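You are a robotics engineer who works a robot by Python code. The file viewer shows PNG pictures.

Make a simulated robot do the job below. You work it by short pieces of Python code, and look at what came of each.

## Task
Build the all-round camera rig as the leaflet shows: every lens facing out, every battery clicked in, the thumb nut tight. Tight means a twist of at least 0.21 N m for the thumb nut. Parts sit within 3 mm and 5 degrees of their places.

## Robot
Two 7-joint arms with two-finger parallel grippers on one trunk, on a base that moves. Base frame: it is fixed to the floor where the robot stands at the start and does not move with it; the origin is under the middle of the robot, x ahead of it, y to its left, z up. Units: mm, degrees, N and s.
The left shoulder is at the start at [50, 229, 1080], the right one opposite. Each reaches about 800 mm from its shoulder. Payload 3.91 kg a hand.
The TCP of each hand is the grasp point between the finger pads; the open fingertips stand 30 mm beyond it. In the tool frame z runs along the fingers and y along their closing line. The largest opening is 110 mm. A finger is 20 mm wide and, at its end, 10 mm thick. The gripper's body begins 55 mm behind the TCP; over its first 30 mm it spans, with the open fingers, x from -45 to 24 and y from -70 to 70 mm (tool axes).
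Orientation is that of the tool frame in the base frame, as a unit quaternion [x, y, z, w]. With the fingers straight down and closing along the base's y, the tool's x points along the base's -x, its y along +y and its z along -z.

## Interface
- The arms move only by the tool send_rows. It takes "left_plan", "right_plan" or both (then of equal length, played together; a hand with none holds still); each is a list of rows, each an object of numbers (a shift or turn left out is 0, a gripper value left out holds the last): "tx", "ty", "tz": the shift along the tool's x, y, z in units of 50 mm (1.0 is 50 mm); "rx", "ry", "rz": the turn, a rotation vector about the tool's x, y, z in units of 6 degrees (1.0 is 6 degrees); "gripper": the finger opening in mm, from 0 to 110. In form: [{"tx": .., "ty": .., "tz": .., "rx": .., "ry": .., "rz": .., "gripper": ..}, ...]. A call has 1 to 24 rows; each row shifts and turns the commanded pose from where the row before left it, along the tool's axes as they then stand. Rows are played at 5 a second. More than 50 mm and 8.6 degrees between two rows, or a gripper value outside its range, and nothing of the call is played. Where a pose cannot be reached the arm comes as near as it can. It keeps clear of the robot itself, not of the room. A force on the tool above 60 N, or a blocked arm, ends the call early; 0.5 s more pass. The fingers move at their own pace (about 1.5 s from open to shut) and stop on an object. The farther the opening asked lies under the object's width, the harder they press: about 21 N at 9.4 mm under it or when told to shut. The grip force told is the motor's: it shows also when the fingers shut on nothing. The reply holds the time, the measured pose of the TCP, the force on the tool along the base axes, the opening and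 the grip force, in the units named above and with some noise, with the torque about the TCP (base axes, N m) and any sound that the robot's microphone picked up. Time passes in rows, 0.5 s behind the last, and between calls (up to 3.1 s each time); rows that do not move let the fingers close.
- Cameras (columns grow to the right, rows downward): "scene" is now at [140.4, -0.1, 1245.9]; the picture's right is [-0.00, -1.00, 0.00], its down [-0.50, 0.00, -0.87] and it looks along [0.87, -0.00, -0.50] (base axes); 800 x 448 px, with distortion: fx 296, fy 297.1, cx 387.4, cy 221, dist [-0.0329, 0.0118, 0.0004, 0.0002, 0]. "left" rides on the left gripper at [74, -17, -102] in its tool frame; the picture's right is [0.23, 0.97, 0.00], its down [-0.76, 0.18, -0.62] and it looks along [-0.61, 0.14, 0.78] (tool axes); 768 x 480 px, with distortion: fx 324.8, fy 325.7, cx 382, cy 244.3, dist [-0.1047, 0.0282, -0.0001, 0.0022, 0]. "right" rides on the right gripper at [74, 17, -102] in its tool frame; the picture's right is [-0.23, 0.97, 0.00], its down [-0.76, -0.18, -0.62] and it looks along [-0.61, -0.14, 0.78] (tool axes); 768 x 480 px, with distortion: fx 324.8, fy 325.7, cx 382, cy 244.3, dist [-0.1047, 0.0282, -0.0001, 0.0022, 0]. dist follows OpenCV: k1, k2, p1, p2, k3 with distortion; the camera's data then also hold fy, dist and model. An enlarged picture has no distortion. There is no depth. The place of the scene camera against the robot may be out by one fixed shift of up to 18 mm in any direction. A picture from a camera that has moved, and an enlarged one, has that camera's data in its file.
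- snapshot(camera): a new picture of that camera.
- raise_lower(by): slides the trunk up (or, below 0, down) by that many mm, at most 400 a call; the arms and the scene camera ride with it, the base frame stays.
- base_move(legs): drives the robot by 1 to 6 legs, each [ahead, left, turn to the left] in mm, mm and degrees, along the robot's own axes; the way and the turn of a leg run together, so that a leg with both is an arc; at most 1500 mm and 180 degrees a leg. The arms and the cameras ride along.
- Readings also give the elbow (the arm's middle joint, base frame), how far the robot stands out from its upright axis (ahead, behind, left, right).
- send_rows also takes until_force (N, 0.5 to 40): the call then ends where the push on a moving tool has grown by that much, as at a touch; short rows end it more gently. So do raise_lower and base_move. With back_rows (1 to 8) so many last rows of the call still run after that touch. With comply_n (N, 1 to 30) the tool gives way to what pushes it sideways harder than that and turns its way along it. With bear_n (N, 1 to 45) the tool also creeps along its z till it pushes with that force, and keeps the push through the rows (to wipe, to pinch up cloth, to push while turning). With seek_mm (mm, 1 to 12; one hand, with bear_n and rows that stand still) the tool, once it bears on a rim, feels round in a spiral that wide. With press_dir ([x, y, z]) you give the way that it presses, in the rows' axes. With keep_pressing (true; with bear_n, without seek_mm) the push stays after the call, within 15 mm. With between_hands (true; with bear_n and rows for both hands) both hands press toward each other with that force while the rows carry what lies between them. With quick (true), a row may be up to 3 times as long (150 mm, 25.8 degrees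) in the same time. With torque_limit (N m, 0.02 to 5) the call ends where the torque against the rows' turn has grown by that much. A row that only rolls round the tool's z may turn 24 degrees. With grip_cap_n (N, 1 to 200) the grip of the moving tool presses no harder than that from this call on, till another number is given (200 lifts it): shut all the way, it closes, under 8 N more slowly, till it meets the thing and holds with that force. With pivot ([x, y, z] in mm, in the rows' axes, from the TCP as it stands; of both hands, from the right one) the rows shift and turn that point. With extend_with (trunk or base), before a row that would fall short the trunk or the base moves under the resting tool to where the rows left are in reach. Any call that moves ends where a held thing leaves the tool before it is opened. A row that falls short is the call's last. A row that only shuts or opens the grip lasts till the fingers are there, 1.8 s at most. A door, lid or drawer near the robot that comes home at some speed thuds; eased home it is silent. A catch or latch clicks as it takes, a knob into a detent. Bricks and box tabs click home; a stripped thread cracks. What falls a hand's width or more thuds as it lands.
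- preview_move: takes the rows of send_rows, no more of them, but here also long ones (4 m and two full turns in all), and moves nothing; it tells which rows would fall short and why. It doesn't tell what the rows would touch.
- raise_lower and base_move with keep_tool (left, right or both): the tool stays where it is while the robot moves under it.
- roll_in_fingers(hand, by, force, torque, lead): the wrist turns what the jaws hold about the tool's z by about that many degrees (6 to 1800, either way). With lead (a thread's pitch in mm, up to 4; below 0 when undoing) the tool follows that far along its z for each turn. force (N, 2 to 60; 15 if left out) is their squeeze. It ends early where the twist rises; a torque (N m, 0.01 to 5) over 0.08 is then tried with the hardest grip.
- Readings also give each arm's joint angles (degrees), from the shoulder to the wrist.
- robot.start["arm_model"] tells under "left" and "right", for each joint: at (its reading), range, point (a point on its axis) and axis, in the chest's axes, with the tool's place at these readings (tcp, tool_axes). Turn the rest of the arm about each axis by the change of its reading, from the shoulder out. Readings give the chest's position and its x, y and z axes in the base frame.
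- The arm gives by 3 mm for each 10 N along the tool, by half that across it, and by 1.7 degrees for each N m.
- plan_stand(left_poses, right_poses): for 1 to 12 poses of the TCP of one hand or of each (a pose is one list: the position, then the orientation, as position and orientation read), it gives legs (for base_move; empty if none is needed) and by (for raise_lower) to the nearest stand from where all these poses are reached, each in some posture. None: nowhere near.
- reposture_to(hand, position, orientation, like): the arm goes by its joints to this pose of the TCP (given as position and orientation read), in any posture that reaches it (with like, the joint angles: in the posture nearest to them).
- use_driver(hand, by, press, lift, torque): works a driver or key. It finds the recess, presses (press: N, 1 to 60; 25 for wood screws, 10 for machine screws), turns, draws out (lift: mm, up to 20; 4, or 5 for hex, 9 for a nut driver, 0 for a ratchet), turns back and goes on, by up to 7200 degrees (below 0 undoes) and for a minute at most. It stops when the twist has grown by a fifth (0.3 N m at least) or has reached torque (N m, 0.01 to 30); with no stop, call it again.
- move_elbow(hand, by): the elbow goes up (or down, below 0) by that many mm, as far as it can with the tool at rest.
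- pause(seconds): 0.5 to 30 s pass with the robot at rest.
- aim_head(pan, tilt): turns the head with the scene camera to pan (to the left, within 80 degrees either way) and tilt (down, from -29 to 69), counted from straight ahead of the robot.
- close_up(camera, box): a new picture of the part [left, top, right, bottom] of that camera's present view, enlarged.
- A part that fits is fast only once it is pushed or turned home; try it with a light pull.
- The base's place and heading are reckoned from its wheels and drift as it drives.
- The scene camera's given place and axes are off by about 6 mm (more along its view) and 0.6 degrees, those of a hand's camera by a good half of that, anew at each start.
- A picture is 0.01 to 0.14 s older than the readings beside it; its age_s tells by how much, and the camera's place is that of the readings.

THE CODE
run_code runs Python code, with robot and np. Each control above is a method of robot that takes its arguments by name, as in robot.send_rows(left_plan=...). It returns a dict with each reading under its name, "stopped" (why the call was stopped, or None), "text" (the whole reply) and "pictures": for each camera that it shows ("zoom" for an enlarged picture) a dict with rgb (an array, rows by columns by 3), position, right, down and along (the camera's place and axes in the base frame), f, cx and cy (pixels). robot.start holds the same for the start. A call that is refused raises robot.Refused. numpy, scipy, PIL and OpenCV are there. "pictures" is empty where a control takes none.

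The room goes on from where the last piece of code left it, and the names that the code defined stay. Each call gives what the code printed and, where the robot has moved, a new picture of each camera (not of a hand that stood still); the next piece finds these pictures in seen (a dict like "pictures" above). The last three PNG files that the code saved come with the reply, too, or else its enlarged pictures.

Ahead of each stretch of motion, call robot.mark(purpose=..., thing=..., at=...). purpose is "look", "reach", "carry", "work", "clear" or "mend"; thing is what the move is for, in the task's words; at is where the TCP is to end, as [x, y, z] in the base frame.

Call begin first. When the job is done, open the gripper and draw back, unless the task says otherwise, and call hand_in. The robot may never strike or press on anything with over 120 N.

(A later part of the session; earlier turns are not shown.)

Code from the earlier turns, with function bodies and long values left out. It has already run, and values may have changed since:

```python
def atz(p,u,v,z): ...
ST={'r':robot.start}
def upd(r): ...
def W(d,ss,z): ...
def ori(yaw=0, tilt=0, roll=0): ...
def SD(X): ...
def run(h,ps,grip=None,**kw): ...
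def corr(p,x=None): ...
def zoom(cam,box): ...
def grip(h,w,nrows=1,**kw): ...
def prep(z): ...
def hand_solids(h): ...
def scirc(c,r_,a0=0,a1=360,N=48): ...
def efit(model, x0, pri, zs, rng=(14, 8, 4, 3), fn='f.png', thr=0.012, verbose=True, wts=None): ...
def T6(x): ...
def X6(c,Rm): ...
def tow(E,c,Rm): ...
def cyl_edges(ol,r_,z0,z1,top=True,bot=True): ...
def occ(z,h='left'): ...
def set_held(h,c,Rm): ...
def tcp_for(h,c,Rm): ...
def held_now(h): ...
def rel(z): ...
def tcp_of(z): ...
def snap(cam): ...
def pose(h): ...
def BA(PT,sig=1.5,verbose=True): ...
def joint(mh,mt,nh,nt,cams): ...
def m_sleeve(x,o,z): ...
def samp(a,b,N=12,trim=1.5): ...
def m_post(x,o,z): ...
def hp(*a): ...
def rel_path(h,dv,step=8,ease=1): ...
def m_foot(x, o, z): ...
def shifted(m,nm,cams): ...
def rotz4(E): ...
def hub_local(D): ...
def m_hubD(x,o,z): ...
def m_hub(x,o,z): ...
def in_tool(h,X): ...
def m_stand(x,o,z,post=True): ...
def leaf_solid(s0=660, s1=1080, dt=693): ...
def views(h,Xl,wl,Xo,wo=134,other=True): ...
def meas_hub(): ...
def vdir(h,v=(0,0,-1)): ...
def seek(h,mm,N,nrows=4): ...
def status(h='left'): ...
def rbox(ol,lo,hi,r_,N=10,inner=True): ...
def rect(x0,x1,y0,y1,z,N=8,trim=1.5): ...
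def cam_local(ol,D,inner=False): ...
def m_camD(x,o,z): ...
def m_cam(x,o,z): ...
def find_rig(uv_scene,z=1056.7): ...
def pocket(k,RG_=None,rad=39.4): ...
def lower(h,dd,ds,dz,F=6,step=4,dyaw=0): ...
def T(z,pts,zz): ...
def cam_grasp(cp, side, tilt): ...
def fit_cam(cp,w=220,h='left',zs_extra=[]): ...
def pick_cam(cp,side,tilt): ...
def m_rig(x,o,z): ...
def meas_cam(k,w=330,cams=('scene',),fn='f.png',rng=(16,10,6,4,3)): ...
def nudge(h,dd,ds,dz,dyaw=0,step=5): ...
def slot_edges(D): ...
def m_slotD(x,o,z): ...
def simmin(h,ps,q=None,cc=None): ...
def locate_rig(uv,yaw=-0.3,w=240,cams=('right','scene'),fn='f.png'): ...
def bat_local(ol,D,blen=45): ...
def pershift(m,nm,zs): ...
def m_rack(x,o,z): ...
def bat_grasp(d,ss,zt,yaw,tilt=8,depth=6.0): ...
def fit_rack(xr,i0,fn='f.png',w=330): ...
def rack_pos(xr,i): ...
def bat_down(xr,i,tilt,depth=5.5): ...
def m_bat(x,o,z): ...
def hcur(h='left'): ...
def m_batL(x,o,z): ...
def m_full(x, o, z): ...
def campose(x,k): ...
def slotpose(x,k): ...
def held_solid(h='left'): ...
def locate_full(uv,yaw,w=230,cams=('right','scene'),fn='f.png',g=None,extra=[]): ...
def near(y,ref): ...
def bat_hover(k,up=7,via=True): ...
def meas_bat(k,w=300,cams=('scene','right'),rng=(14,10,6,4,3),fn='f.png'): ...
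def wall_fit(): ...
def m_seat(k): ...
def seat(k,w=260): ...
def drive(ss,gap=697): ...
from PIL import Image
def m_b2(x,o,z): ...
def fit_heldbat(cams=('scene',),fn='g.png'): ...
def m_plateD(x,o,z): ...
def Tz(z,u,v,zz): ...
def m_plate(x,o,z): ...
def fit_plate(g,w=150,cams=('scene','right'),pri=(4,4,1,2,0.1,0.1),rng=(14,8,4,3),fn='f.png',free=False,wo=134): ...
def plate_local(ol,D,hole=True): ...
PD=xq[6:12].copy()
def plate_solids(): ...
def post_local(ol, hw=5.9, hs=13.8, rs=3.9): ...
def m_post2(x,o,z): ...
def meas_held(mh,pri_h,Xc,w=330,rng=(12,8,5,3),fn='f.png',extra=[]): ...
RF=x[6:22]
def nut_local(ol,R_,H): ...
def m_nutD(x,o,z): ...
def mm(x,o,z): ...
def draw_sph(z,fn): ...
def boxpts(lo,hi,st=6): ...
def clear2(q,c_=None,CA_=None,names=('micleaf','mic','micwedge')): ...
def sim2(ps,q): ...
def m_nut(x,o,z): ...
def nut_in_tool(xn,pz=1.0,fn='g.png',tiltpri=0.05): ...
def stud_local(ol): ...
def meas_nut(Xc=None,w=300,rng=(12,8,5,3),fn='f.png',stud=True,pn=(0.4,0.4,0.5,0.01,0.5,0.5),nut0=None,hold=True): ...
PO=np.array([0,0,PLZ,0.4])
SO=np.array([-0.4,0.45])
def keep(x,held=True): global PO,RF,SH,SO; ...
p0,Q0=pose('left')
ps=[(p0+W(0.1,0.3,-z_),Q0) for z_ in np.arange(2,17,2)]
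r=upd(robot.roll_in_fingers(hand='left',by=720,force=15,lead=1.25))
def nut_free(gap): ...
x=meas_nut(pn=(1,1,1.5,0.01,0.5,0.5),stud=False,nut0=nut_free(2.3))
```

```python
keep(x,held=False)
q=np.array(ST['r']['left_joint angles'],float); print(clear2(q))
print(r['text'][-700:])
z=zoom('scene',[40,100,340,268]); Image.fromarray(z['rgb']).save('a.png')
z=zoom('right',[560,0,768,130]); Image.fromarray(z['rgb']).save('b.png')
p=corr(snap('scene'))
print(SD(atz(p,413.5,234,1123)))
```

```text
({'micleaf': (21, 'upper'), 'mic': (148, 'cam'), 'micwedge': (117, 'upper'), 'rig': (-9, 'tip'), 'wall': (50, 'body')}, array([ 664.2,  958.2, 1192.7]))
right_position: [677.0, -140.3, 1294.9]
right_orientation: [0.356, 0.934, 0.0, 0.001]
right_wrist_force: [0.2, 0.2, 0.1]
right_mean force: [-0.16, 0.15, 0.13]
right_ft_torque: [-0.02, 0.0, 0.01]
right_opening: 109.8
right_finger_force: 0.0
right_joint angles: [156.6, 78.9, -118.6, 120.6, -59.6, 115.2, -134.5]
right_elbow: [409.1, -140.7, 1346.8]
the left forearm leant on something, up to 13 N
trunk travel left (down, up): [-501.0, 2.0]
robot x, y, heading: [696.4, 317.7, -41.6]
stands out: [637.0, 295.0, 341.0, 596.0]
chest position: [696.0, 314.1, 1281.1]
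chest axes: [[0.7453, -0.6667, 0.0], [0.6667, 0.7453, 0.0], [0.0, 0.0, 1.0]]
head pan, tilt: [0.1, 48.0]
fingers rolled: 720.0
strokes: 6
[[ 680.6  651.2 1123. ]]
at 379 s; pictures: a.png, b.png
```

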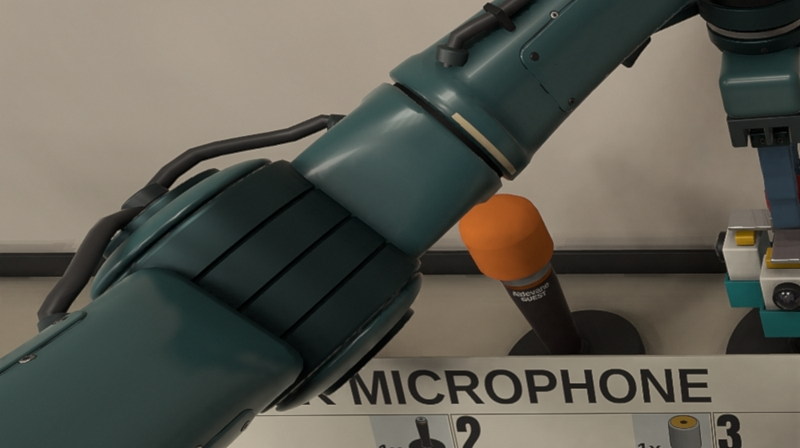

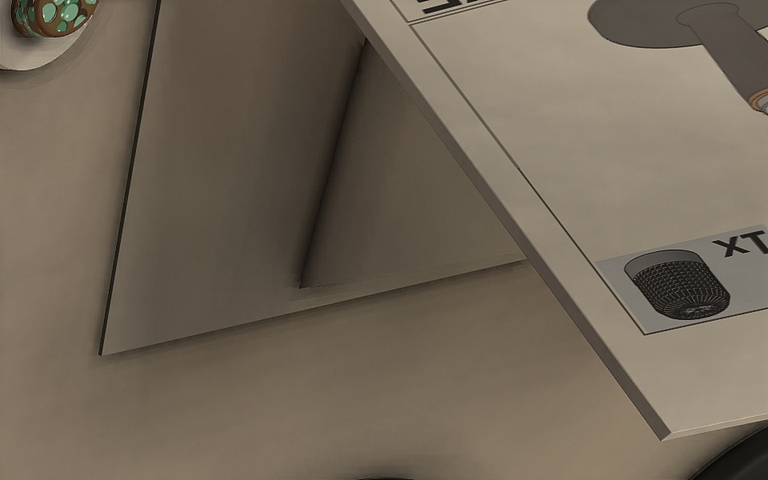

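```python
robot.mark(purpose='mend',thing='thumb nut',at=pose('left')[0].tolist())
r=upd(robot.move_elbow(hand='left',by=150)); status('left')
q=np.array(ST['r']['left_joint angles'],float); print(clear2(q))
p=corr(snap('scene'))
Image.fromarray(zoom('scene',[60,200,460,424])['rgb']).save('a.png')
for uv in [(95,237),(413.5,234)]: print(SD(atz(p,uv[0],uv[1],1123)))
x=meas_nut(pn=(1,1,1.5,0.01,0.5,0.5),stud=False,nut0=nut_free(2.1))
print(in_tool('left',W(*x[:3])))
```

```text
left t 381.3 | tcp [ 894.7  782.5 1082.1] yaw,tilt,roll [-84.24, 0.18, -0.85] open 47.6 grip 0.0 F [-0.1 -0.1 -0.3] T [0.06, 0.04, 0.0]
   q [102.3, 12.5, -116.9, 60.7, 113.7, -76.1, -41.6] clear ((-3, 'post', 'tip'), (53, 'body'), array([ 669. ,  969. , 1339.2])) chest [ 314.8  693.9 1282.7]
({'micleaf': (138, 'body'), 'mic': (150, 'cam'), 'micwedge': (224, 'body'), 'rig': (-9, 'tip'), 'wall': (51, 'body')}, array([ 669. ,  969. , 1339.2]))
[[ 682.  1072.9 1123. ]]
[[ 681.3  651.  1123. ]]
nut [894.27, 782.0, 1045.78, -0.0, 0.05, 0.18] rig [894.42, 781.57, 957.04, -0.34] plate [0.06, 0.15, 75.45, 0.46] stud [-0.5, 0.5]
miss [-0.3  0.1] bottom above tip -10.66 gap to boss 2.08
[-0.3  0.  36.3]
at 381 s; pictures: scene, a.png, f.png
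```

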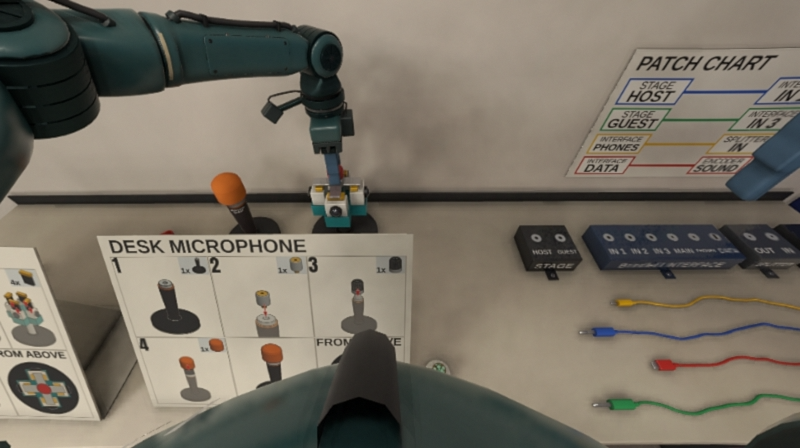

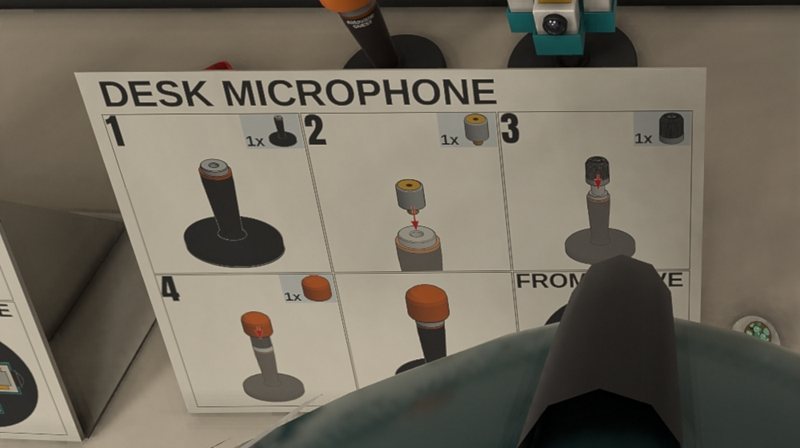

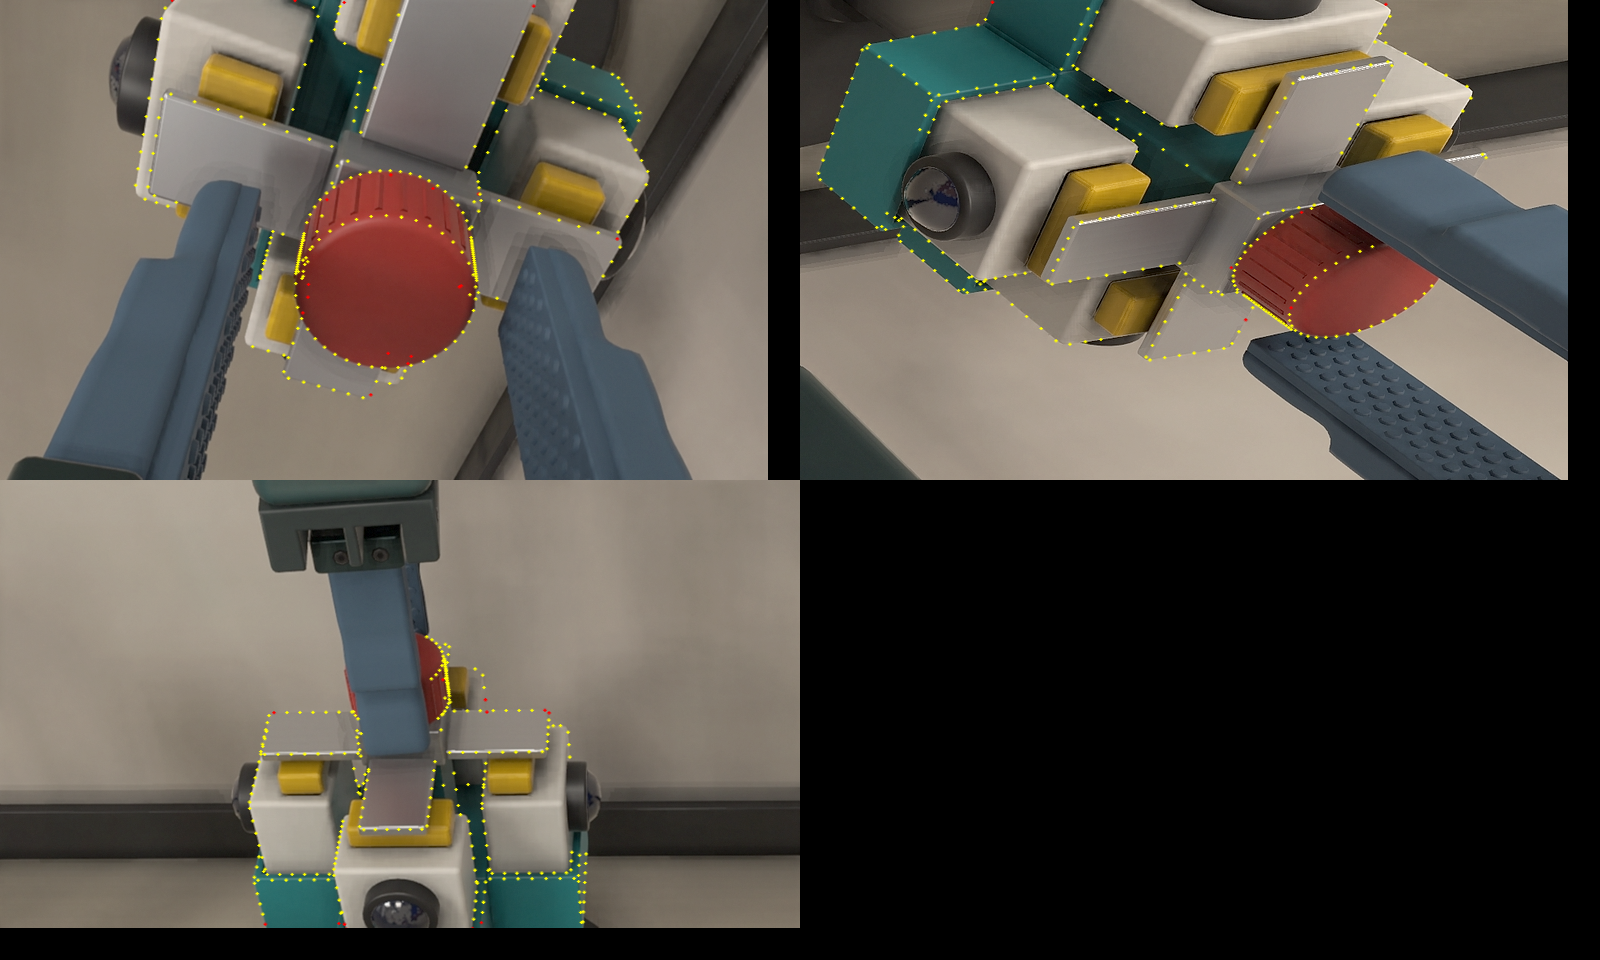

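```python
keep(x,held=False)
def yaw_now():
    p0,Q0=pose('left'); xd=SD(Q0.apply([1,0,0]))[0]; return np.degrees(np.arctan2(-xd[1],-xd[0]))
def back_rows(xn,yaw_to,zt=36.0,opening=46,release=False):
    p0,Q0=pose('left'); y0=yaw_now()
    Q1=ori(y0+6,0,0); p1=W(xn[0],xn[1],xn[2]+zt)
    t=Q0.inv().apply(p1-p0)/50; rv=(Q0.inv()*Q1).as_rotvec(degrees=True)/6
    rows=[dict(tx=t[0],ty=t[1],tz=t[2],rx=rv[0],ry=rv[1],rz=rv[2],gripper=opening)]
    rest=yaw_to-y0-6; k_=int(np.ceil(rest/24))
    rows+=[{'rz':-rest/k_/6} for _ in range(k_)]
    rows[-1]['gripper']=40
    return [{a:float(b) for a,b in r_.items()} for r_ in rows]
robot.mark(purpose='work',thing='thumb nut',at=W(x[0],x[1],x[2]+34).tolist())
rows=back_rows(x,100); print(len(rows),rows[0])
r=upd(robot.send_rows(left_plan=rows)); status('left')
x=meas_nut(pn=(1,1,1.5,0.01,0.5,0.5),stud=False,nut0=nut_free(2.1))
print(in_tool('left',W(*x[:3])))
```

```text
9 {'tx': -0.009062671136585683, 'ty': -0.010031161416411359, 'tz': 0.006244162530458964, 'rx': -0.1437648210703209, 'ry': 0.02234562256751491, 'rz': -1.0002029462480952, 'gripper': 46.0}
left t 383.5 | tcp [ 893.5  783.9 1082.1] yaw,tilt,roll [100.67, 0.06, 0.17] open 39.9 grip 0.2 F [ 0.1  0.1 -0.1] T [0.03, -0.02, -0.02]
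   q [106.5, 10.5, -125.3, 61.6, 121.1, -71.5, 141.8] clear ((-4, 'post', 'tip'), (55, 'body'), array([ 666.4,  959.5, 1357.1])) chest [ 315.4  693.6 1280.7]
nut [893.0, 783.9, 1046.64, -0.0, 0.03, 0.05] rig [893.56, 783.71, 957.76, -0.38] plate [0.02, 0.2, 75.43, 0.32] stud [-0.5, 0.5]
miss [0.1 0.3] bottom above tip -10.51 gap to boss 2.24
[-0.1  0.4 35.5]
at 383 s; pictures: scene, left, f.png
```

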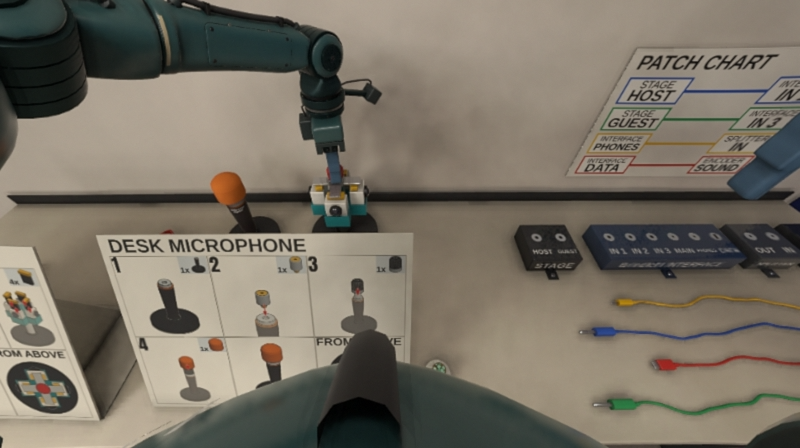

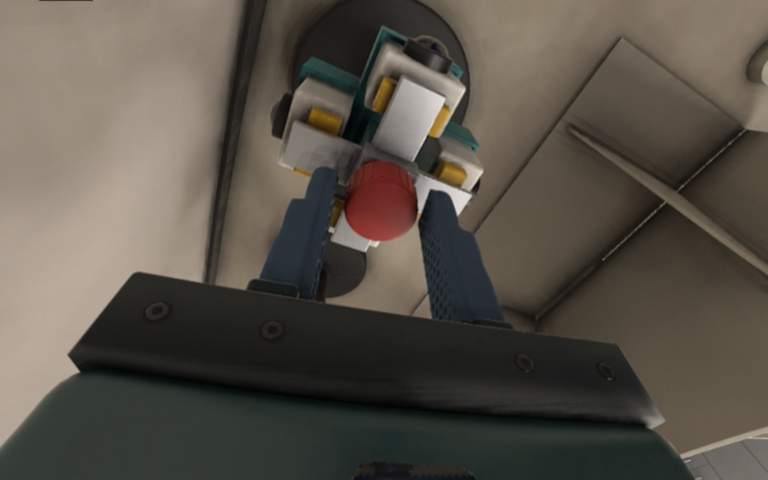

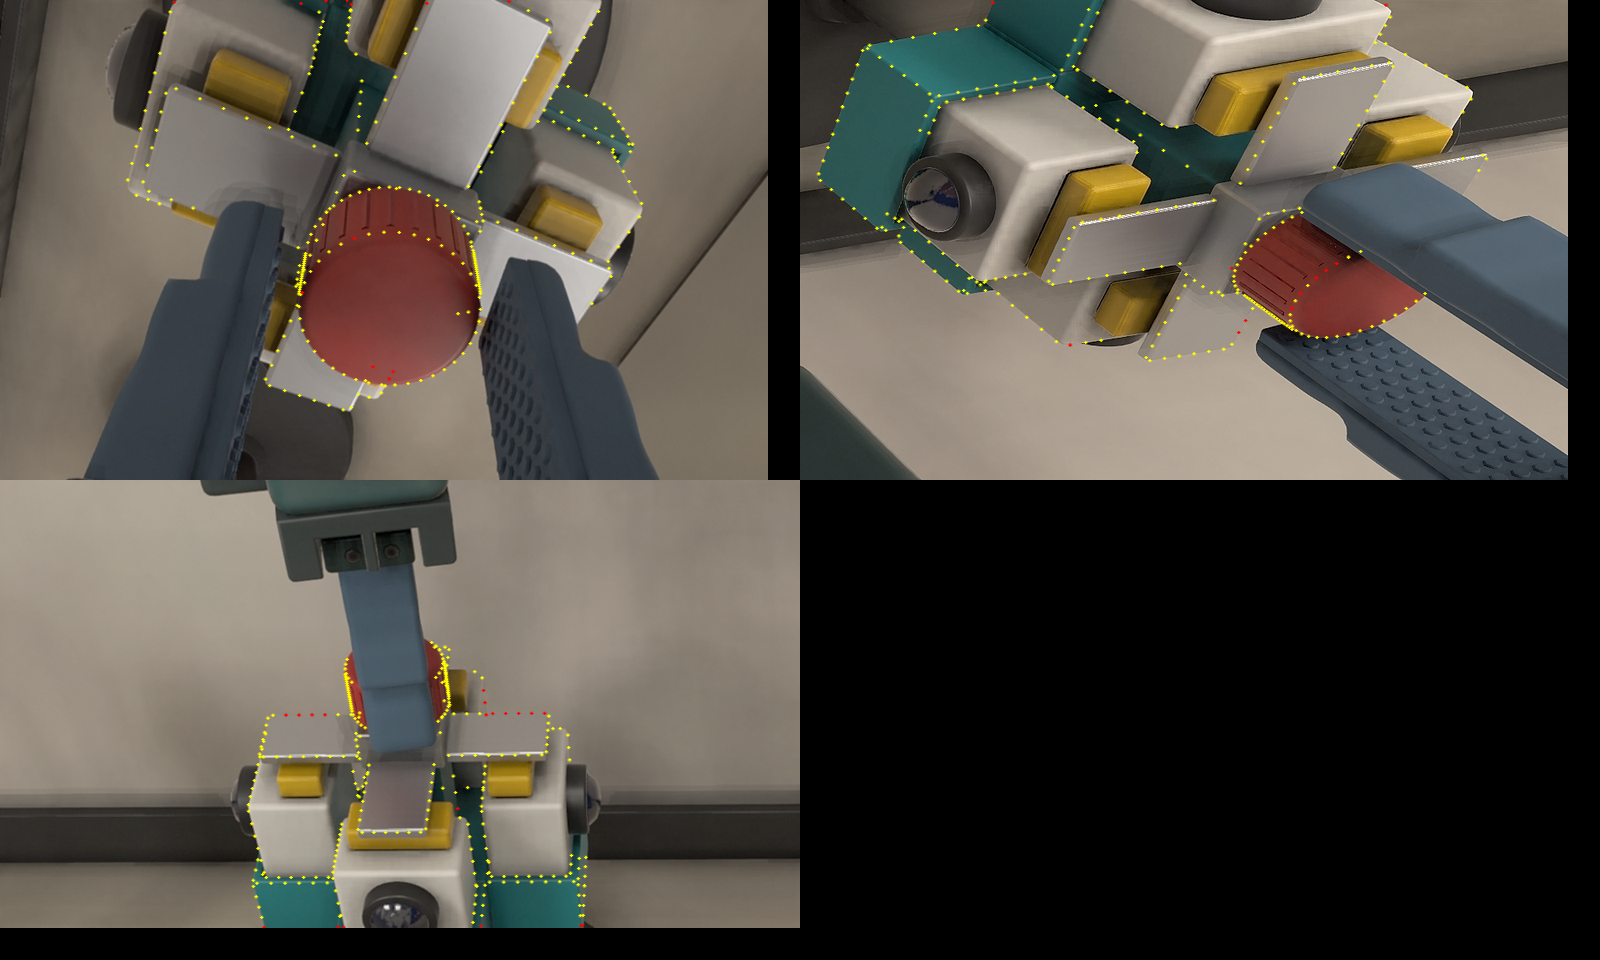

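```python
keep(x,held=False)
r=grip('left',0)
r=upd(robot.send_rows(left_plan=[{'rz':3.0}]*13,bear_n=3,torque_limit=0.08)); status('left')
print(r['stopped'])
x=meas_nut(pn=(1,1,1.5,0.01,0.5,0.5),stud=False,nut0=nut_free(1.4))
print(in_tool('left',W(*x[:3])))
```

```text
left t 384.0 | tcp [ 895.   783.6 1081.8] yaw,tilt,roll [100.14, -0.01, 0.21] open 30.7 grip 21.2 F [-0.2 -0.3  0.6] T [0.07, 0.01, 0.05]
   q [106.4, 10.6, -125.2, 61.6, 121.1, -71.6, 141.4] clear ((-5, 'post', 'tip'), (55, 'body'), array([ 666.4,  959.9, 1356.7])) chest [ 315.3  693.5 1280.7]
   >> left_mean force: [-0.28, 0.3, 0.0]
   >> right_mean force: [0.13, -0.16, 0.08]
left t 387.1 | tcp [ 893.8  782.  1081.2] yaw,tilt,roll [-133.82, -0.08, 0.02] open 30.5 grip 21.1 F [0.6 0.5 2.3] T [0.04, 0.0, 0.03]
   q [92.7, 15.8, -97.3, 61.9, 95.2, -85.5, -87.5] clear ((-5, 'post', 'tip'), (60, 'cam'), array([ 671.6,  984.4, 1292.6])) chest [ 315.2  693.6 1280.7]
None
nut [893.67, 782.01, 1045.7, 0.0, 0.02, 0.23] rig [893.95, 781.65, 957.71, -0.44] plate [-0.09, 0.08, 75.49, 0.36] stud [-0.5, 0.5]
miss [-0.2  0.1] bottom above tip -11.41 gap to boss 1.29
[-0.1 -0.1 35.5]
at 387 s; pictures: scene, left, f.png
```

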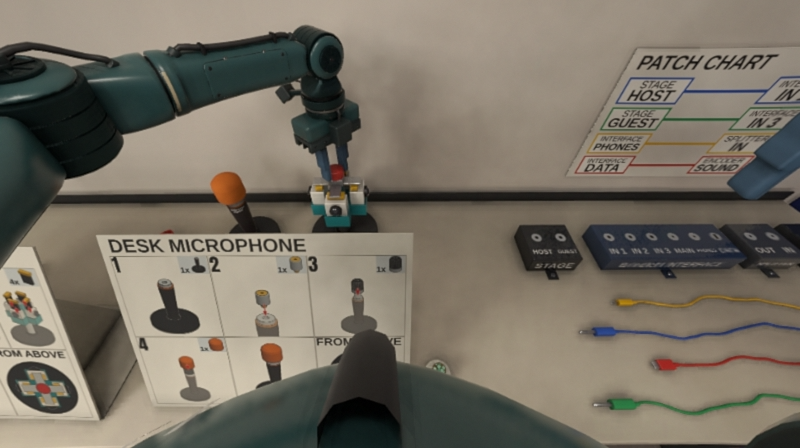

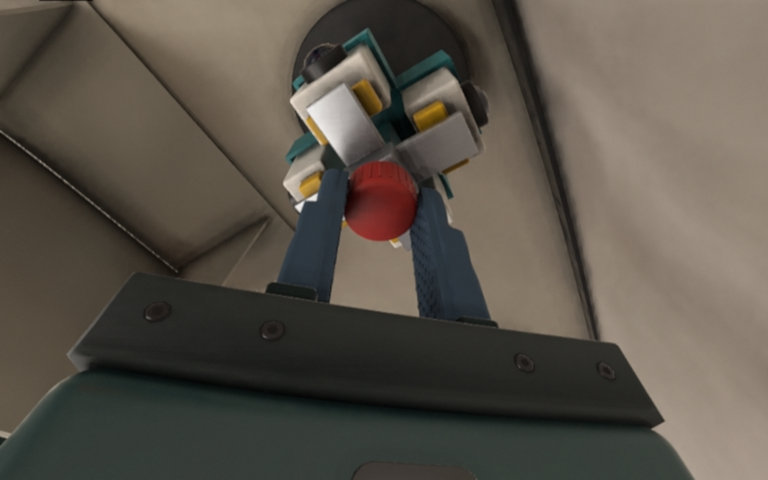

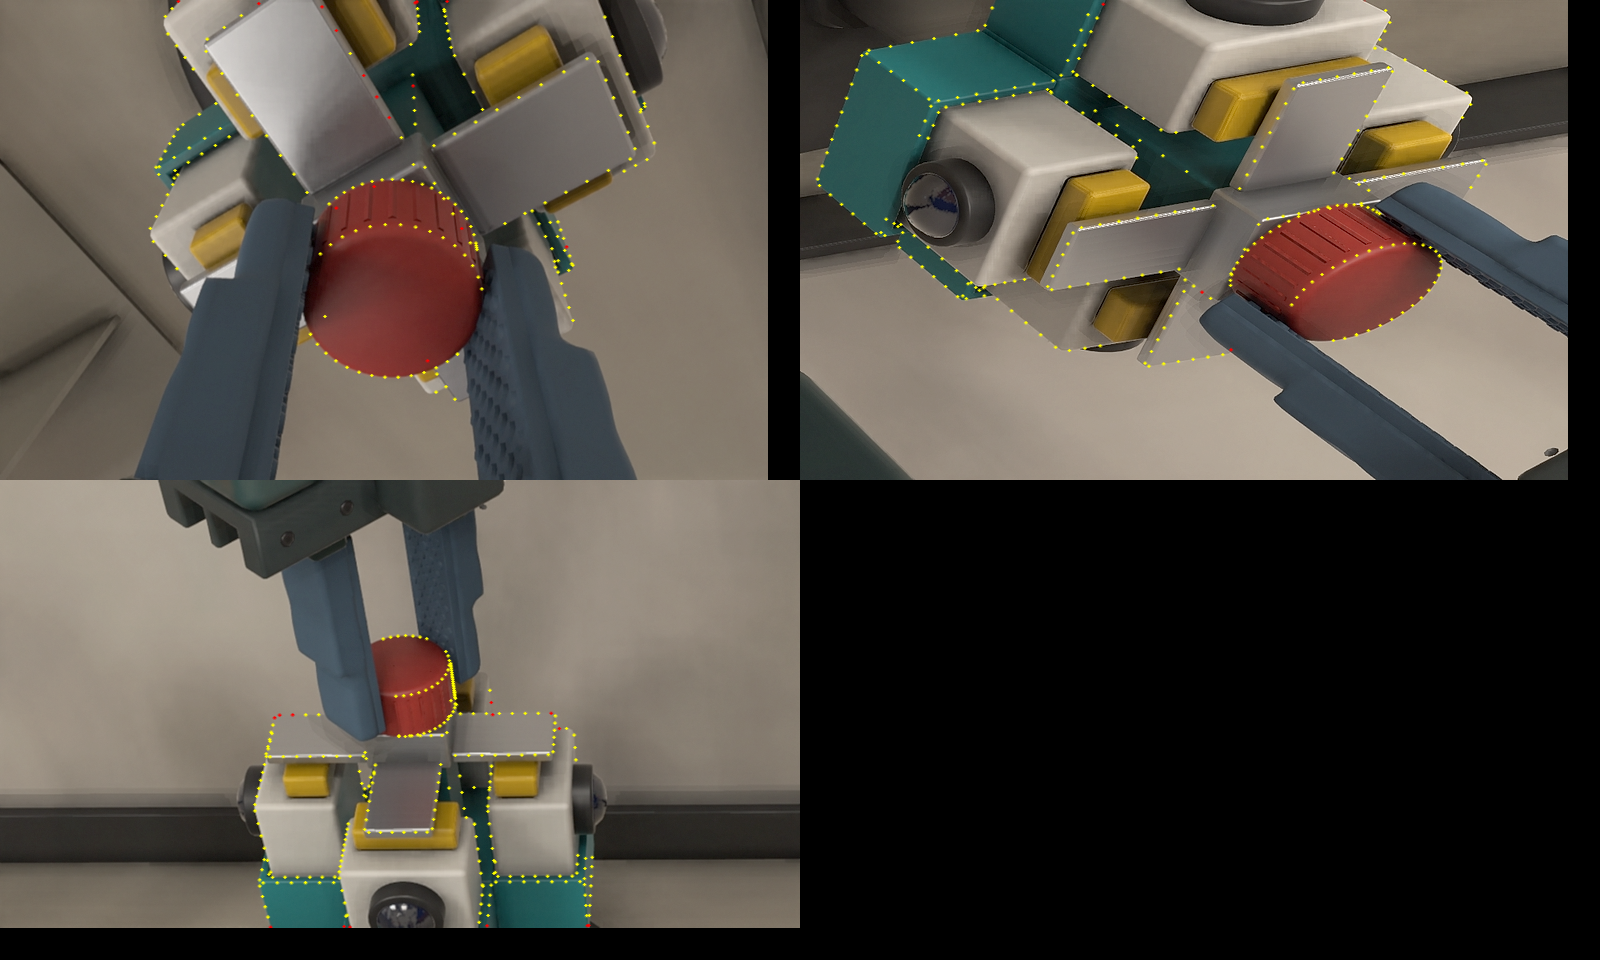

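```python
keep(x,held=False)
r=grip('left',44)
rows=back_rows(x,100,zt=36.0,opening=44)
r=upd(robot.send_rows(left_plan=rows)); status('left')
x=meas_nut(pn=(1,1,1.5,0.01,0.5,0.5),stud=False,nut0=nut_free(1.3),fn='g.png')
e=np.ravel(in_tool('left',W(*x[:3]))); print(e)
el=clear2(np.array(ST['r']['left_joint angles'],float))[1][2]; print('elbow',el)
if np.hypot(e[0],e[1])<1.2 and e[2]>34.3 and el>1300:
    keep(x,held=False)
    r=grip('left',0)
    r=upd(robot.send_rows(left_plan=[{'rz':1.6}]*24,bear_n=3,torque_limit=0.07)); status('left')
    print(r['stopped'])
    x=meas_nut(pn=(1,1,1.5,0.01,0.5,0.5),stud=False,nut0=nut_free(0.6))
    print(in_tool('left',W(*x[:3])))
```

```text
left t 387.6 | tcp [ 893.8  781.8 1079.5] yaw,tilt,roll [-133.89, -0.05, -0.06] open 43.8 grip 0.0 F [-0.  -0.3  0.1] T [0.02, -0.02, -0.01]
   q [92.6, 15.8, -97.3, 62.0, 95.2, -85.4, -87.6] clear ((-6, 'post', 'tip'), (60, 'cam'), array([ 671.8,  984.3, 1292. ])) chest [ 315.4  693.5 1280.7]
   >> left_mean force: [0.68, 0.19, 0.44]
   >> right_mean force: [0.13, -0.14, -0.06]
left t 390.3 | tcp [ 894.9  783.7 1083.9] yaw,tilt,roll [100.04, -0.02, 0.09] open 40.0 grip 0.1 F [ 1.3 -0.2 -0.8] T [-0.01, 0.0, 0.0]
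   q [96.4, 15.2, -103.8, 61.8, 101.4, -82.3, 145.7] clear ((-3, 'post', 'tip'), (54, 'body'), array([ 672.4,  983.1, 1309. ])) chest [ 316.7  695.1 1279.8]
nut [894.8, 783.76, 1046.28, 0.0, -0.01, 0.19] rig [895.22, 783.53, 958.2, -0.47] plate [-0.06, 0.17, 75.49, 0.38] stud [-0.5, 0.5]
miss [-0.1  0.3] bottom above tip -11.31 gap to boss 1.38
[-0.1  0.  37.6]
elbow 1309.0278929117437
left t 390.8 | tcp [ 894.8  783.5 1084. ] yaw,tilt,roll [100.14, -0.03, 0.1] open 31.1 grip 20.7 F [-0.3  0.4  0. ] T [0.02, 0.03, 0.03]
   q [96.4, 15.2, -103.8, 61.8, 101.3, -82.4, 145.8] clear ((-3, 'post', 'tip'), (54, 'body'), array([ 672.4,  983.1, 1309. ])) chest [ 316.7  695.1 1279.8]
   >> left_mean force: [-0.31, 0.18, 0.33]
   >> right_mean force: [0.11, -0.02, -0.08]
left t 396.1 | tcp [ 892.8  783.4 1081.7] yaw,tilt,roll [-130.36, 0.05, 0.11] open 31.0 grip 21.0 F [0.9 0.4 2.9] T [-0.01, 0.04, -0.01]
   q [88.7, 16.1, -89.2, 62.0, 88.6, -89.7, -83.9] clear ((-5, 'post', 'tip'), (61, 'body'), array([ 672.8,  987.3, 1273.4])) chest [ 316.6  695.  1279.8]
None
nut [892.85, 783.38, 1044.54, -0.0, -0.12, 0.23] rig [893.01, 783.0, 957.28, -0.45] plate [-0.08, 0.04, 75.51, 0.35] stud [-0.5, 0.5]
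miss [-0.3  0.1] bottom above tip -12.14 gap to boss 0.54
[ 0.1 -0.1 37.2]
at 396 s; pictures: scene, left, g.png, f.png
```

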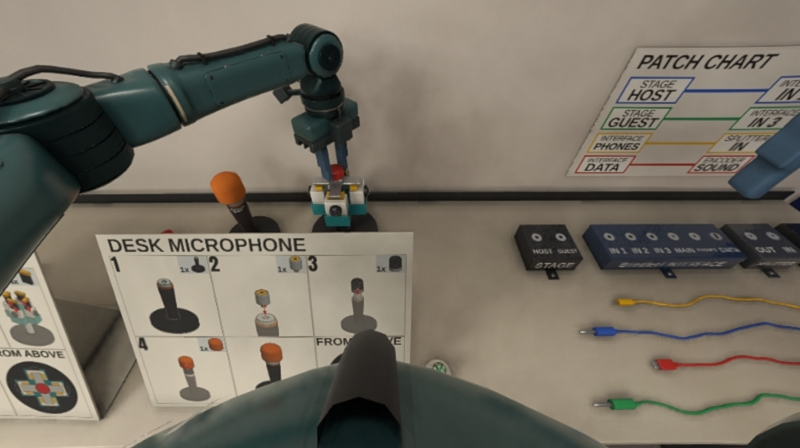

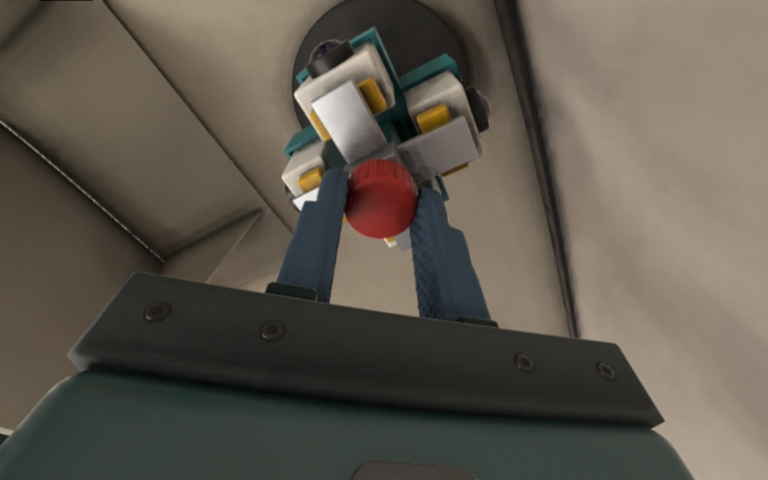

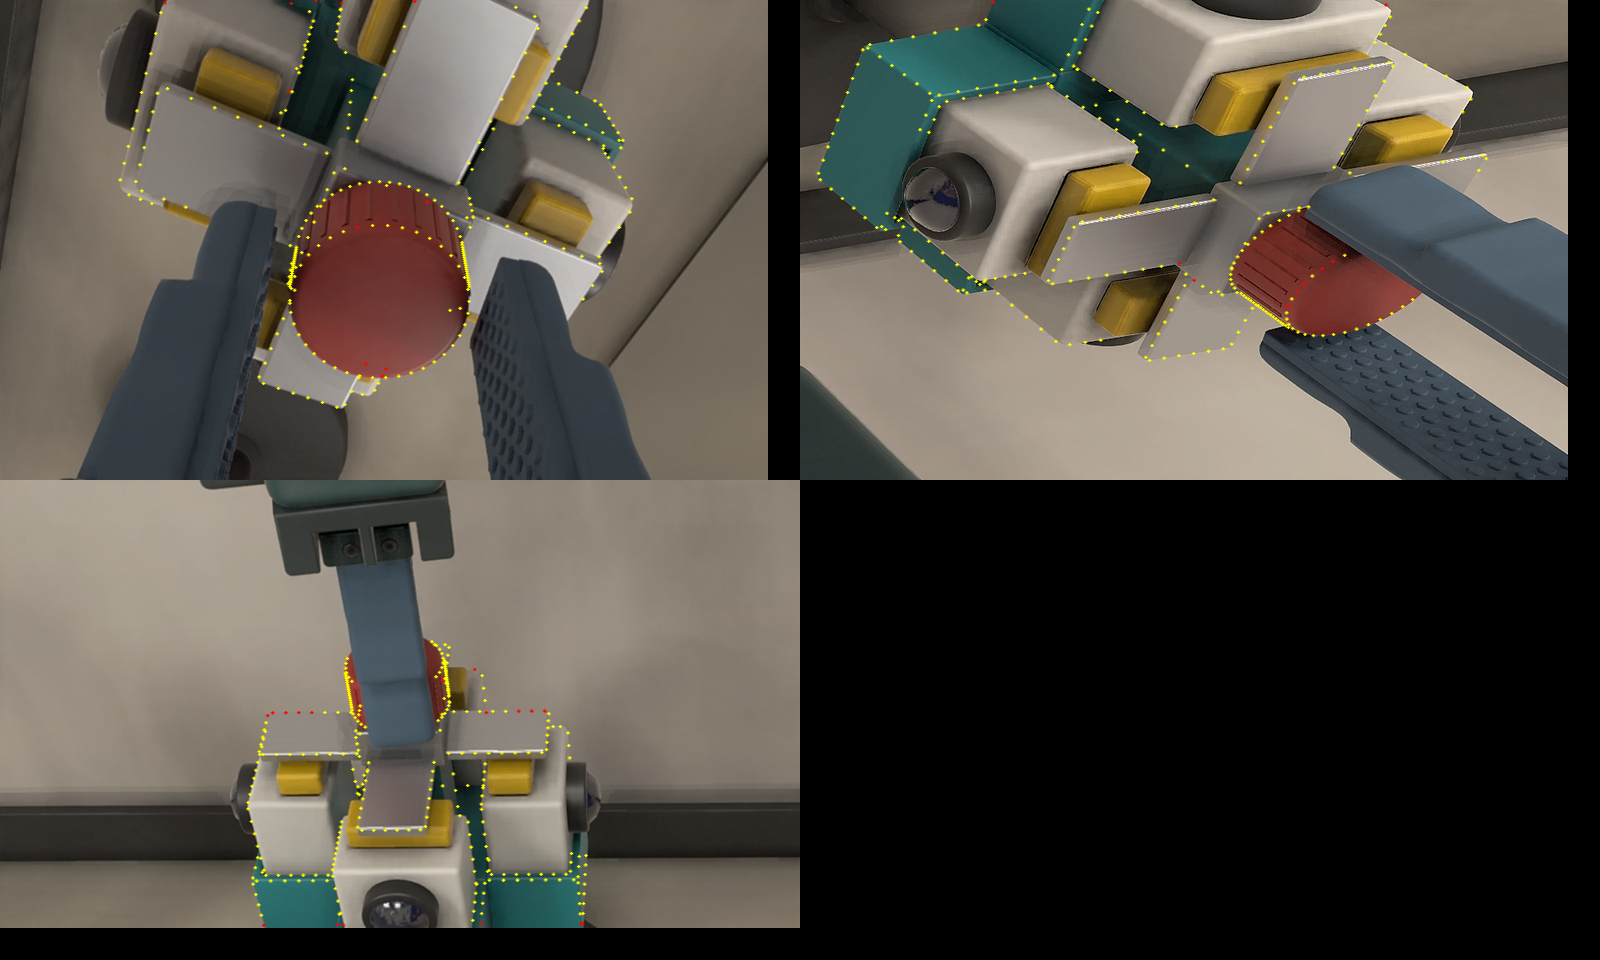

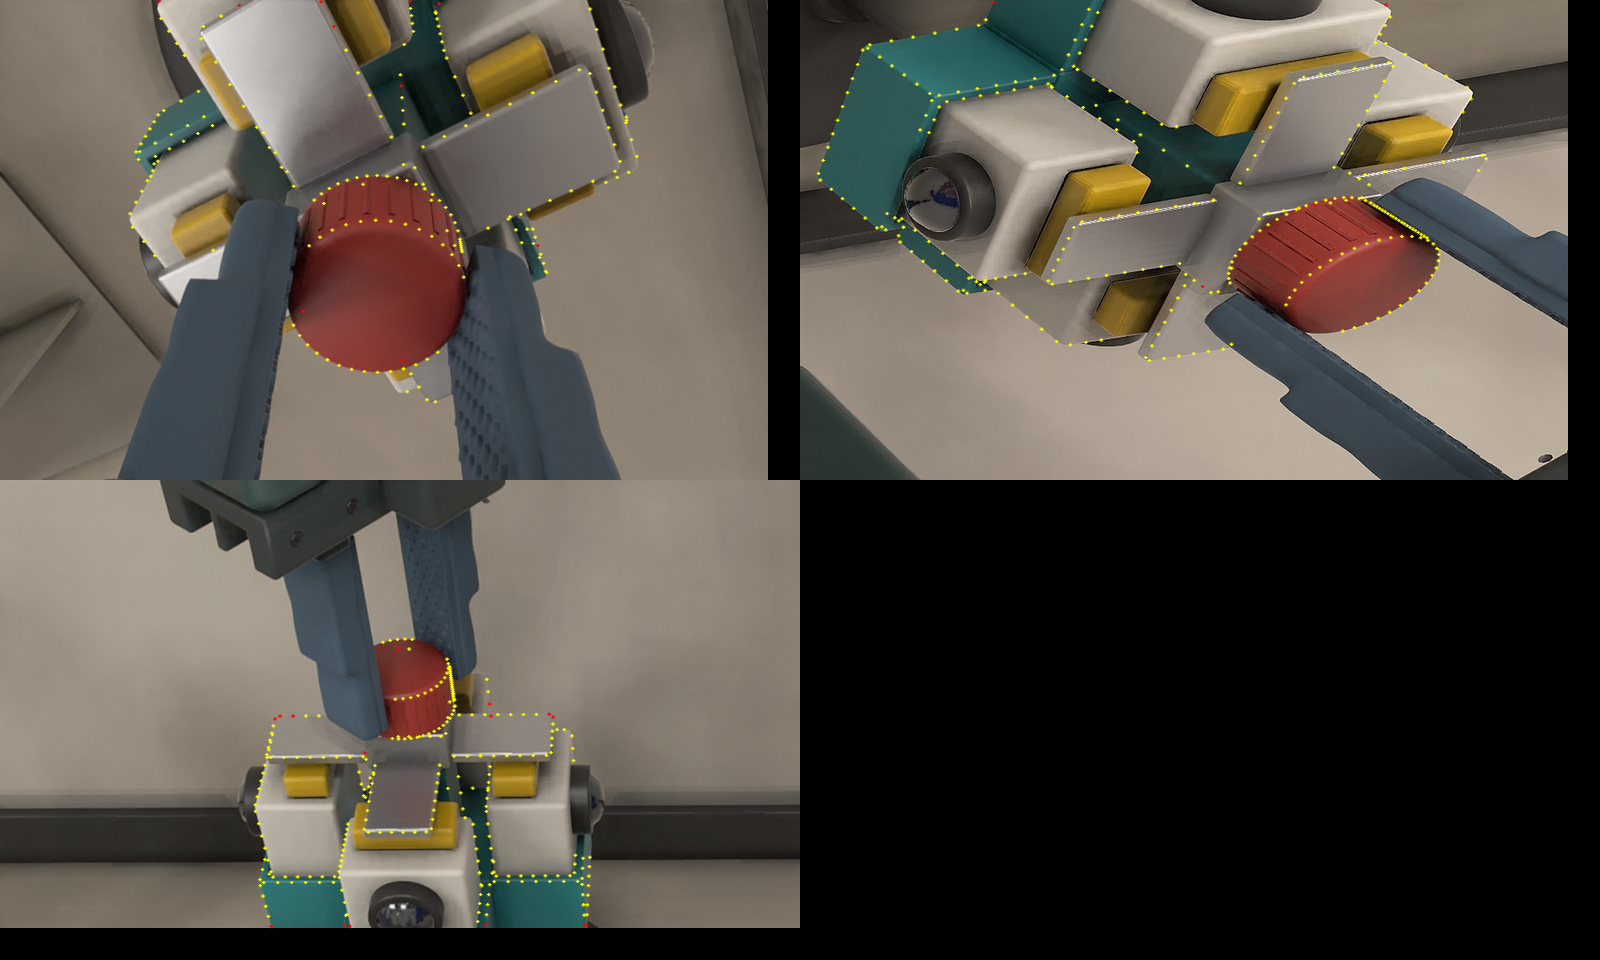

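```python
keep(x,held=False)
r=grip('left',44)
rows=back_rows(x,100,zt=35.5,opening=44)
r=upd(robot.send_rows(left_plan=rows)); status('left')
x=meas_nut(pn=(1,1,1.5,0.01,0.5,0.5),stud=False,nut0=nut_free(0.55),fn='g.png')
e=np.ravel(in_tool('left',W(*x[:3]))); print(e)
el=clear2(np.array(ST['r']['left_joint angles'],float))[1][2]; print('elbow',el)
if np.hypot(e[0],e[1])<1.2 and e[2]>34.3 and el>1275:
    keep(x,held=False)
    r=grip('left',0)
    r=upd(robot.send_rows(left_plan=[{'rz':1.2}]*24,bear_n=4,torque_limit=0.07)); status('left')
    print(r['stopped'])
    x=meas_nut(pn=(1,1,1.5,0.01,0.5,0.5),stud=False,nut0=nut_free(0.1))
    print(in_tool('left',W(*x[:3])))
```

```text
left t 396.7 | tcp [ 893.2  782.1 1079.8] yaw,tilt,roll [-130.48, -0.06, -0.01] open 43.8 grip 0.0 F [ 0.7 -0.8 -0.1] T [-0.01, 0.02, -0.01]
   q [88.6, 16.2, -89.2, 62.1, 88.6, -89.7, -84.1] clear ((-5, 'post', 'tip'), (61, 'body'), array([ 672.9,  987.9, 1272.7])) chest [ 316.8  695.2 1279.8]
   >> left_mean force: [0.0, -0.48, 1.24]
   >> right_mean force: [-0.17, 0.05, 0.13]
left t 399.4 | tcp [ 893.6  782.8 1082. ] yaw,tilt,roll [100.23, -0.22, 0.01] open 40.0 grip 0.1 F [ 0.4  0.3 -0.1] T [-0.01, 0.01, 0.01]
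   q [89.3, 16.4, -89.6, 62.3, 89.4, -89.7, 146.6] clear ((-4, 'post', 'tip'), (56, 'body'), array([ 671.6,  987. , 1272.4])) chest [ 315.7  693.2 1275.9]
nut [893.33, 782.1, 1045.05, -0.0, 0.03, 0.16] rig [893.87, 781.8, 957.83, -0.41] plate [-0.03, 0.21, 75.43, 0.31] stud [-0.5, 0.5]
miss [0.  0.2] bottom above tip -12.18 gap to boss 0.57
[ 0.5  0.4 37. ]
elbow 1272.3868678340289
at 399 s; pictures: scene, left, g.png
```

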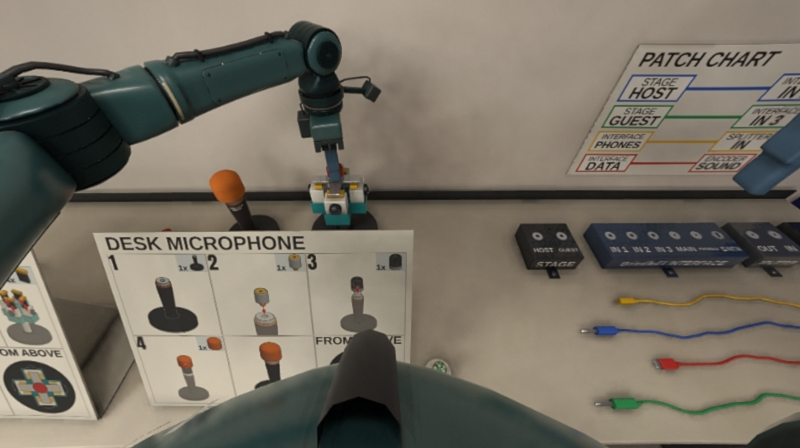

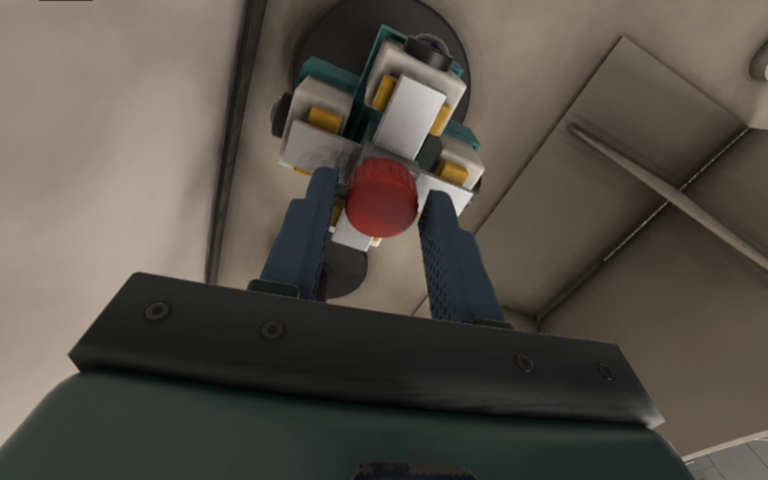

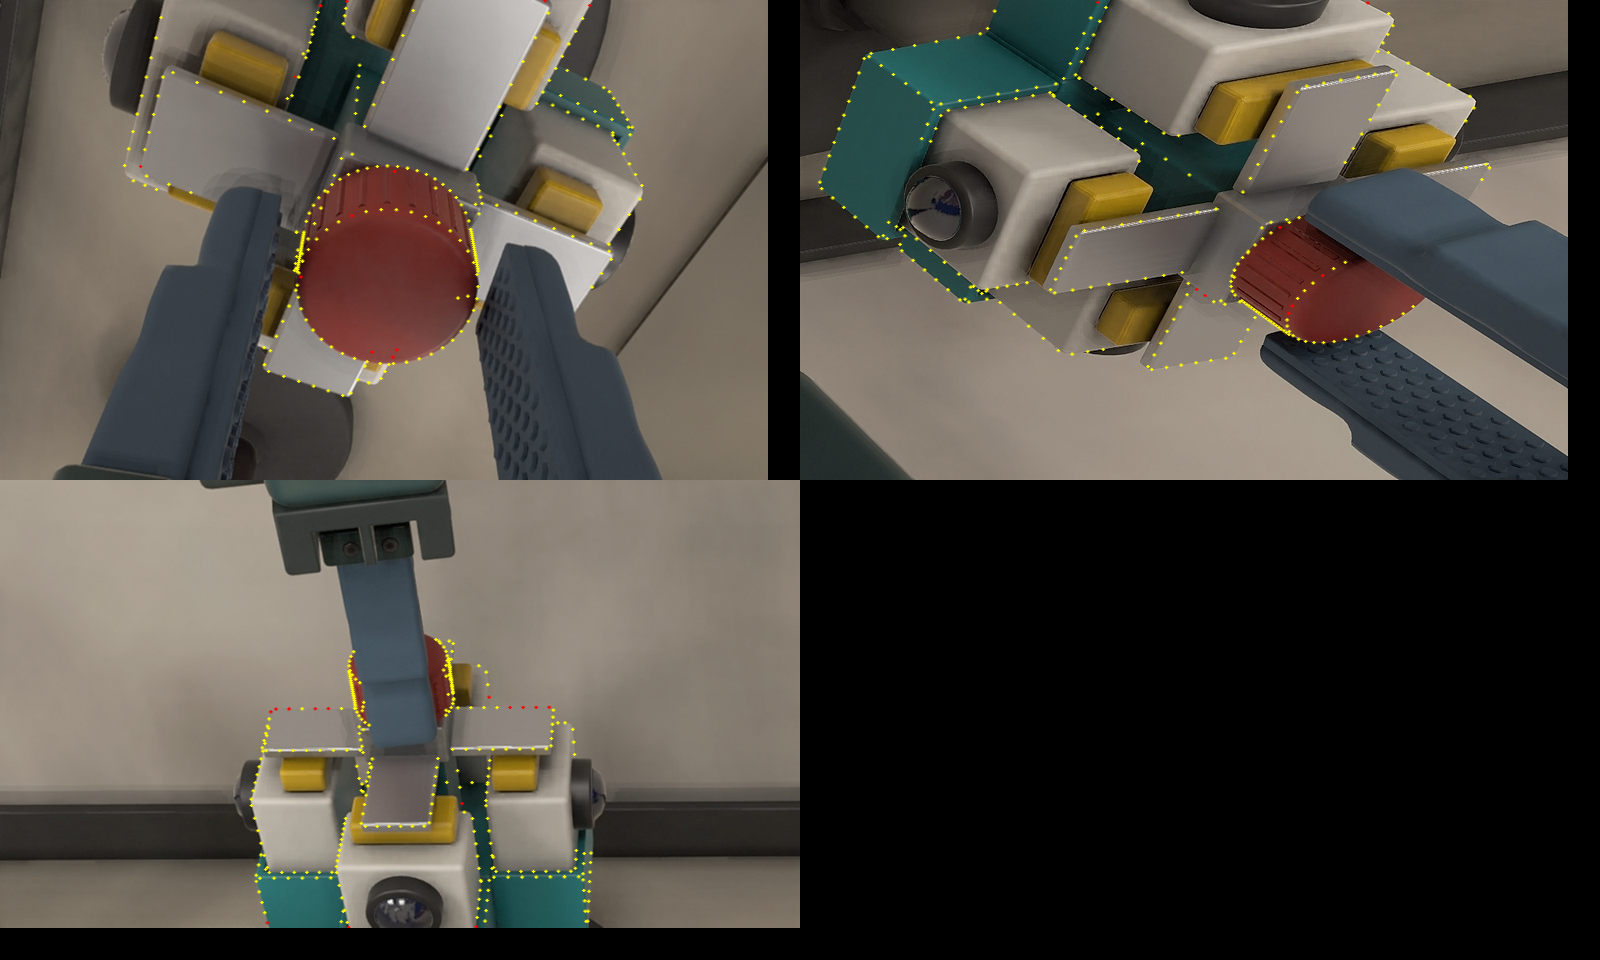

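```python
keep(x,held=False)
r=upd(robot.move_elbow(hand='left',by=80)); status('left')
x=meas_nut(pn=(1,1,1.5,0.01,0.5,0.5),stud=False,nut0=nut_free(0.55),fn='g.png')
e=np.ravel(in_tool('left',W(*x[:3]))); print(e)
if np.hypot(e[0],e[1])<1.3 and e[2]>34.3:
    keep(x,held=False)
    r=grip('left',0)
    r=upd(robot.send_rows(left_plan=[{'rz':1.2}]*24,bear_n=4,torque_limit=0.07)); status('left')
    print(r['stopped'])
    x=meas_nut(pn=(1,1,1.5,0.01,0.5,0.5),stud=False,nut0=nut_free(0.1))
    print(in_tool('left',W(*x[:3])))
```

```text
left t 400.7 | tcp [ 892.8  784.2 1080.7] yaw,tilt,roll [99.94, -0.25, 0.04] open 40.0 grip 0.0 F [-0.4 -1.  -0.1] T [0.04, -0.03, -0.02]
   q [106.0, 11.6, -122.7, 62.3, 118.8, -72.8, 142.2] clear ((-4, 'post', 'tip'), (56, 'body'), array([ 666.3,  964.5, 1350.2])) chest [ 315.5  693.1 1275.8]
nut [893.02, 783.77, 1043.93, -0.0, 0.02, 0.17] rig [893.49, 783.44, 956.68, -0.48] plate [-0.01, 0.2, 75.41, 0.39] stud [-0.5, 0.5]
miss [-0.   0.2] bottom above tip -12.15 gap to boss 0.63
[ 0.3 -0.2 36.8]
left t 401.2 | tcp [ 893.   784.2 1080.7] yaw,tilt,roll [99.94, -0.27, 0.03] open 31.0 grip 21.0 F [-0.1 -1.1 -1.2] T [-0.05, -0.05, -0.01]
   q [105.9, 11.7, -122.6, 62.3, 118.6, -72.8, 142.2] clear ((-5, 'post', 'tip'), (56, 'body'), array([ 666.5,  965.1, 1349.4])) chest [ 315.6  693.3 1275.7]
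   >> left_mean force: [0.51, 0.09, -0.17]
   >> right_mean force: [0.21, 0.14, -0.02]
left t 405.2 | tcp [ 895.   783.3 1081.3] yaw,tilt,roll [1.29, -0.04, -0.23] open 30.9 grip 21.2 F [-0.1  0.4  0. ] T [-0.01, 0.0, -0.06]
   q [98.8, 14.6, -108.2, 61.8, 105.4, -80.1, 46.3] clear ((-5, 'post', 'tip'), (80, 'body'), array([ 670.5,  978.5, 1316.1])) chest [ 315.6  693.2 1275.6]
   >> stopped in row 15 (left hand): the torque grew by the amount asked; the commanded pose is now the measured one
stopped in row 15 (left hand): the torque grew by the amount asked; the commanded pose is now the measured one
nut [894.61, 783.32, 1044.46, 0.0, 0.06, -0.06] rig [895.12, 782.7, 957.51, -0.42] plate [-0.03, 0.07, 75.46, 0.58] stud [-0.5, 0.5]
miss [ 0.  -0.1] bottom above tip -12.46 gap to boss 0.27
[ 0.4  0.2 36.8]
at 405 s; pictures: scene, left, g.png, f.png
```

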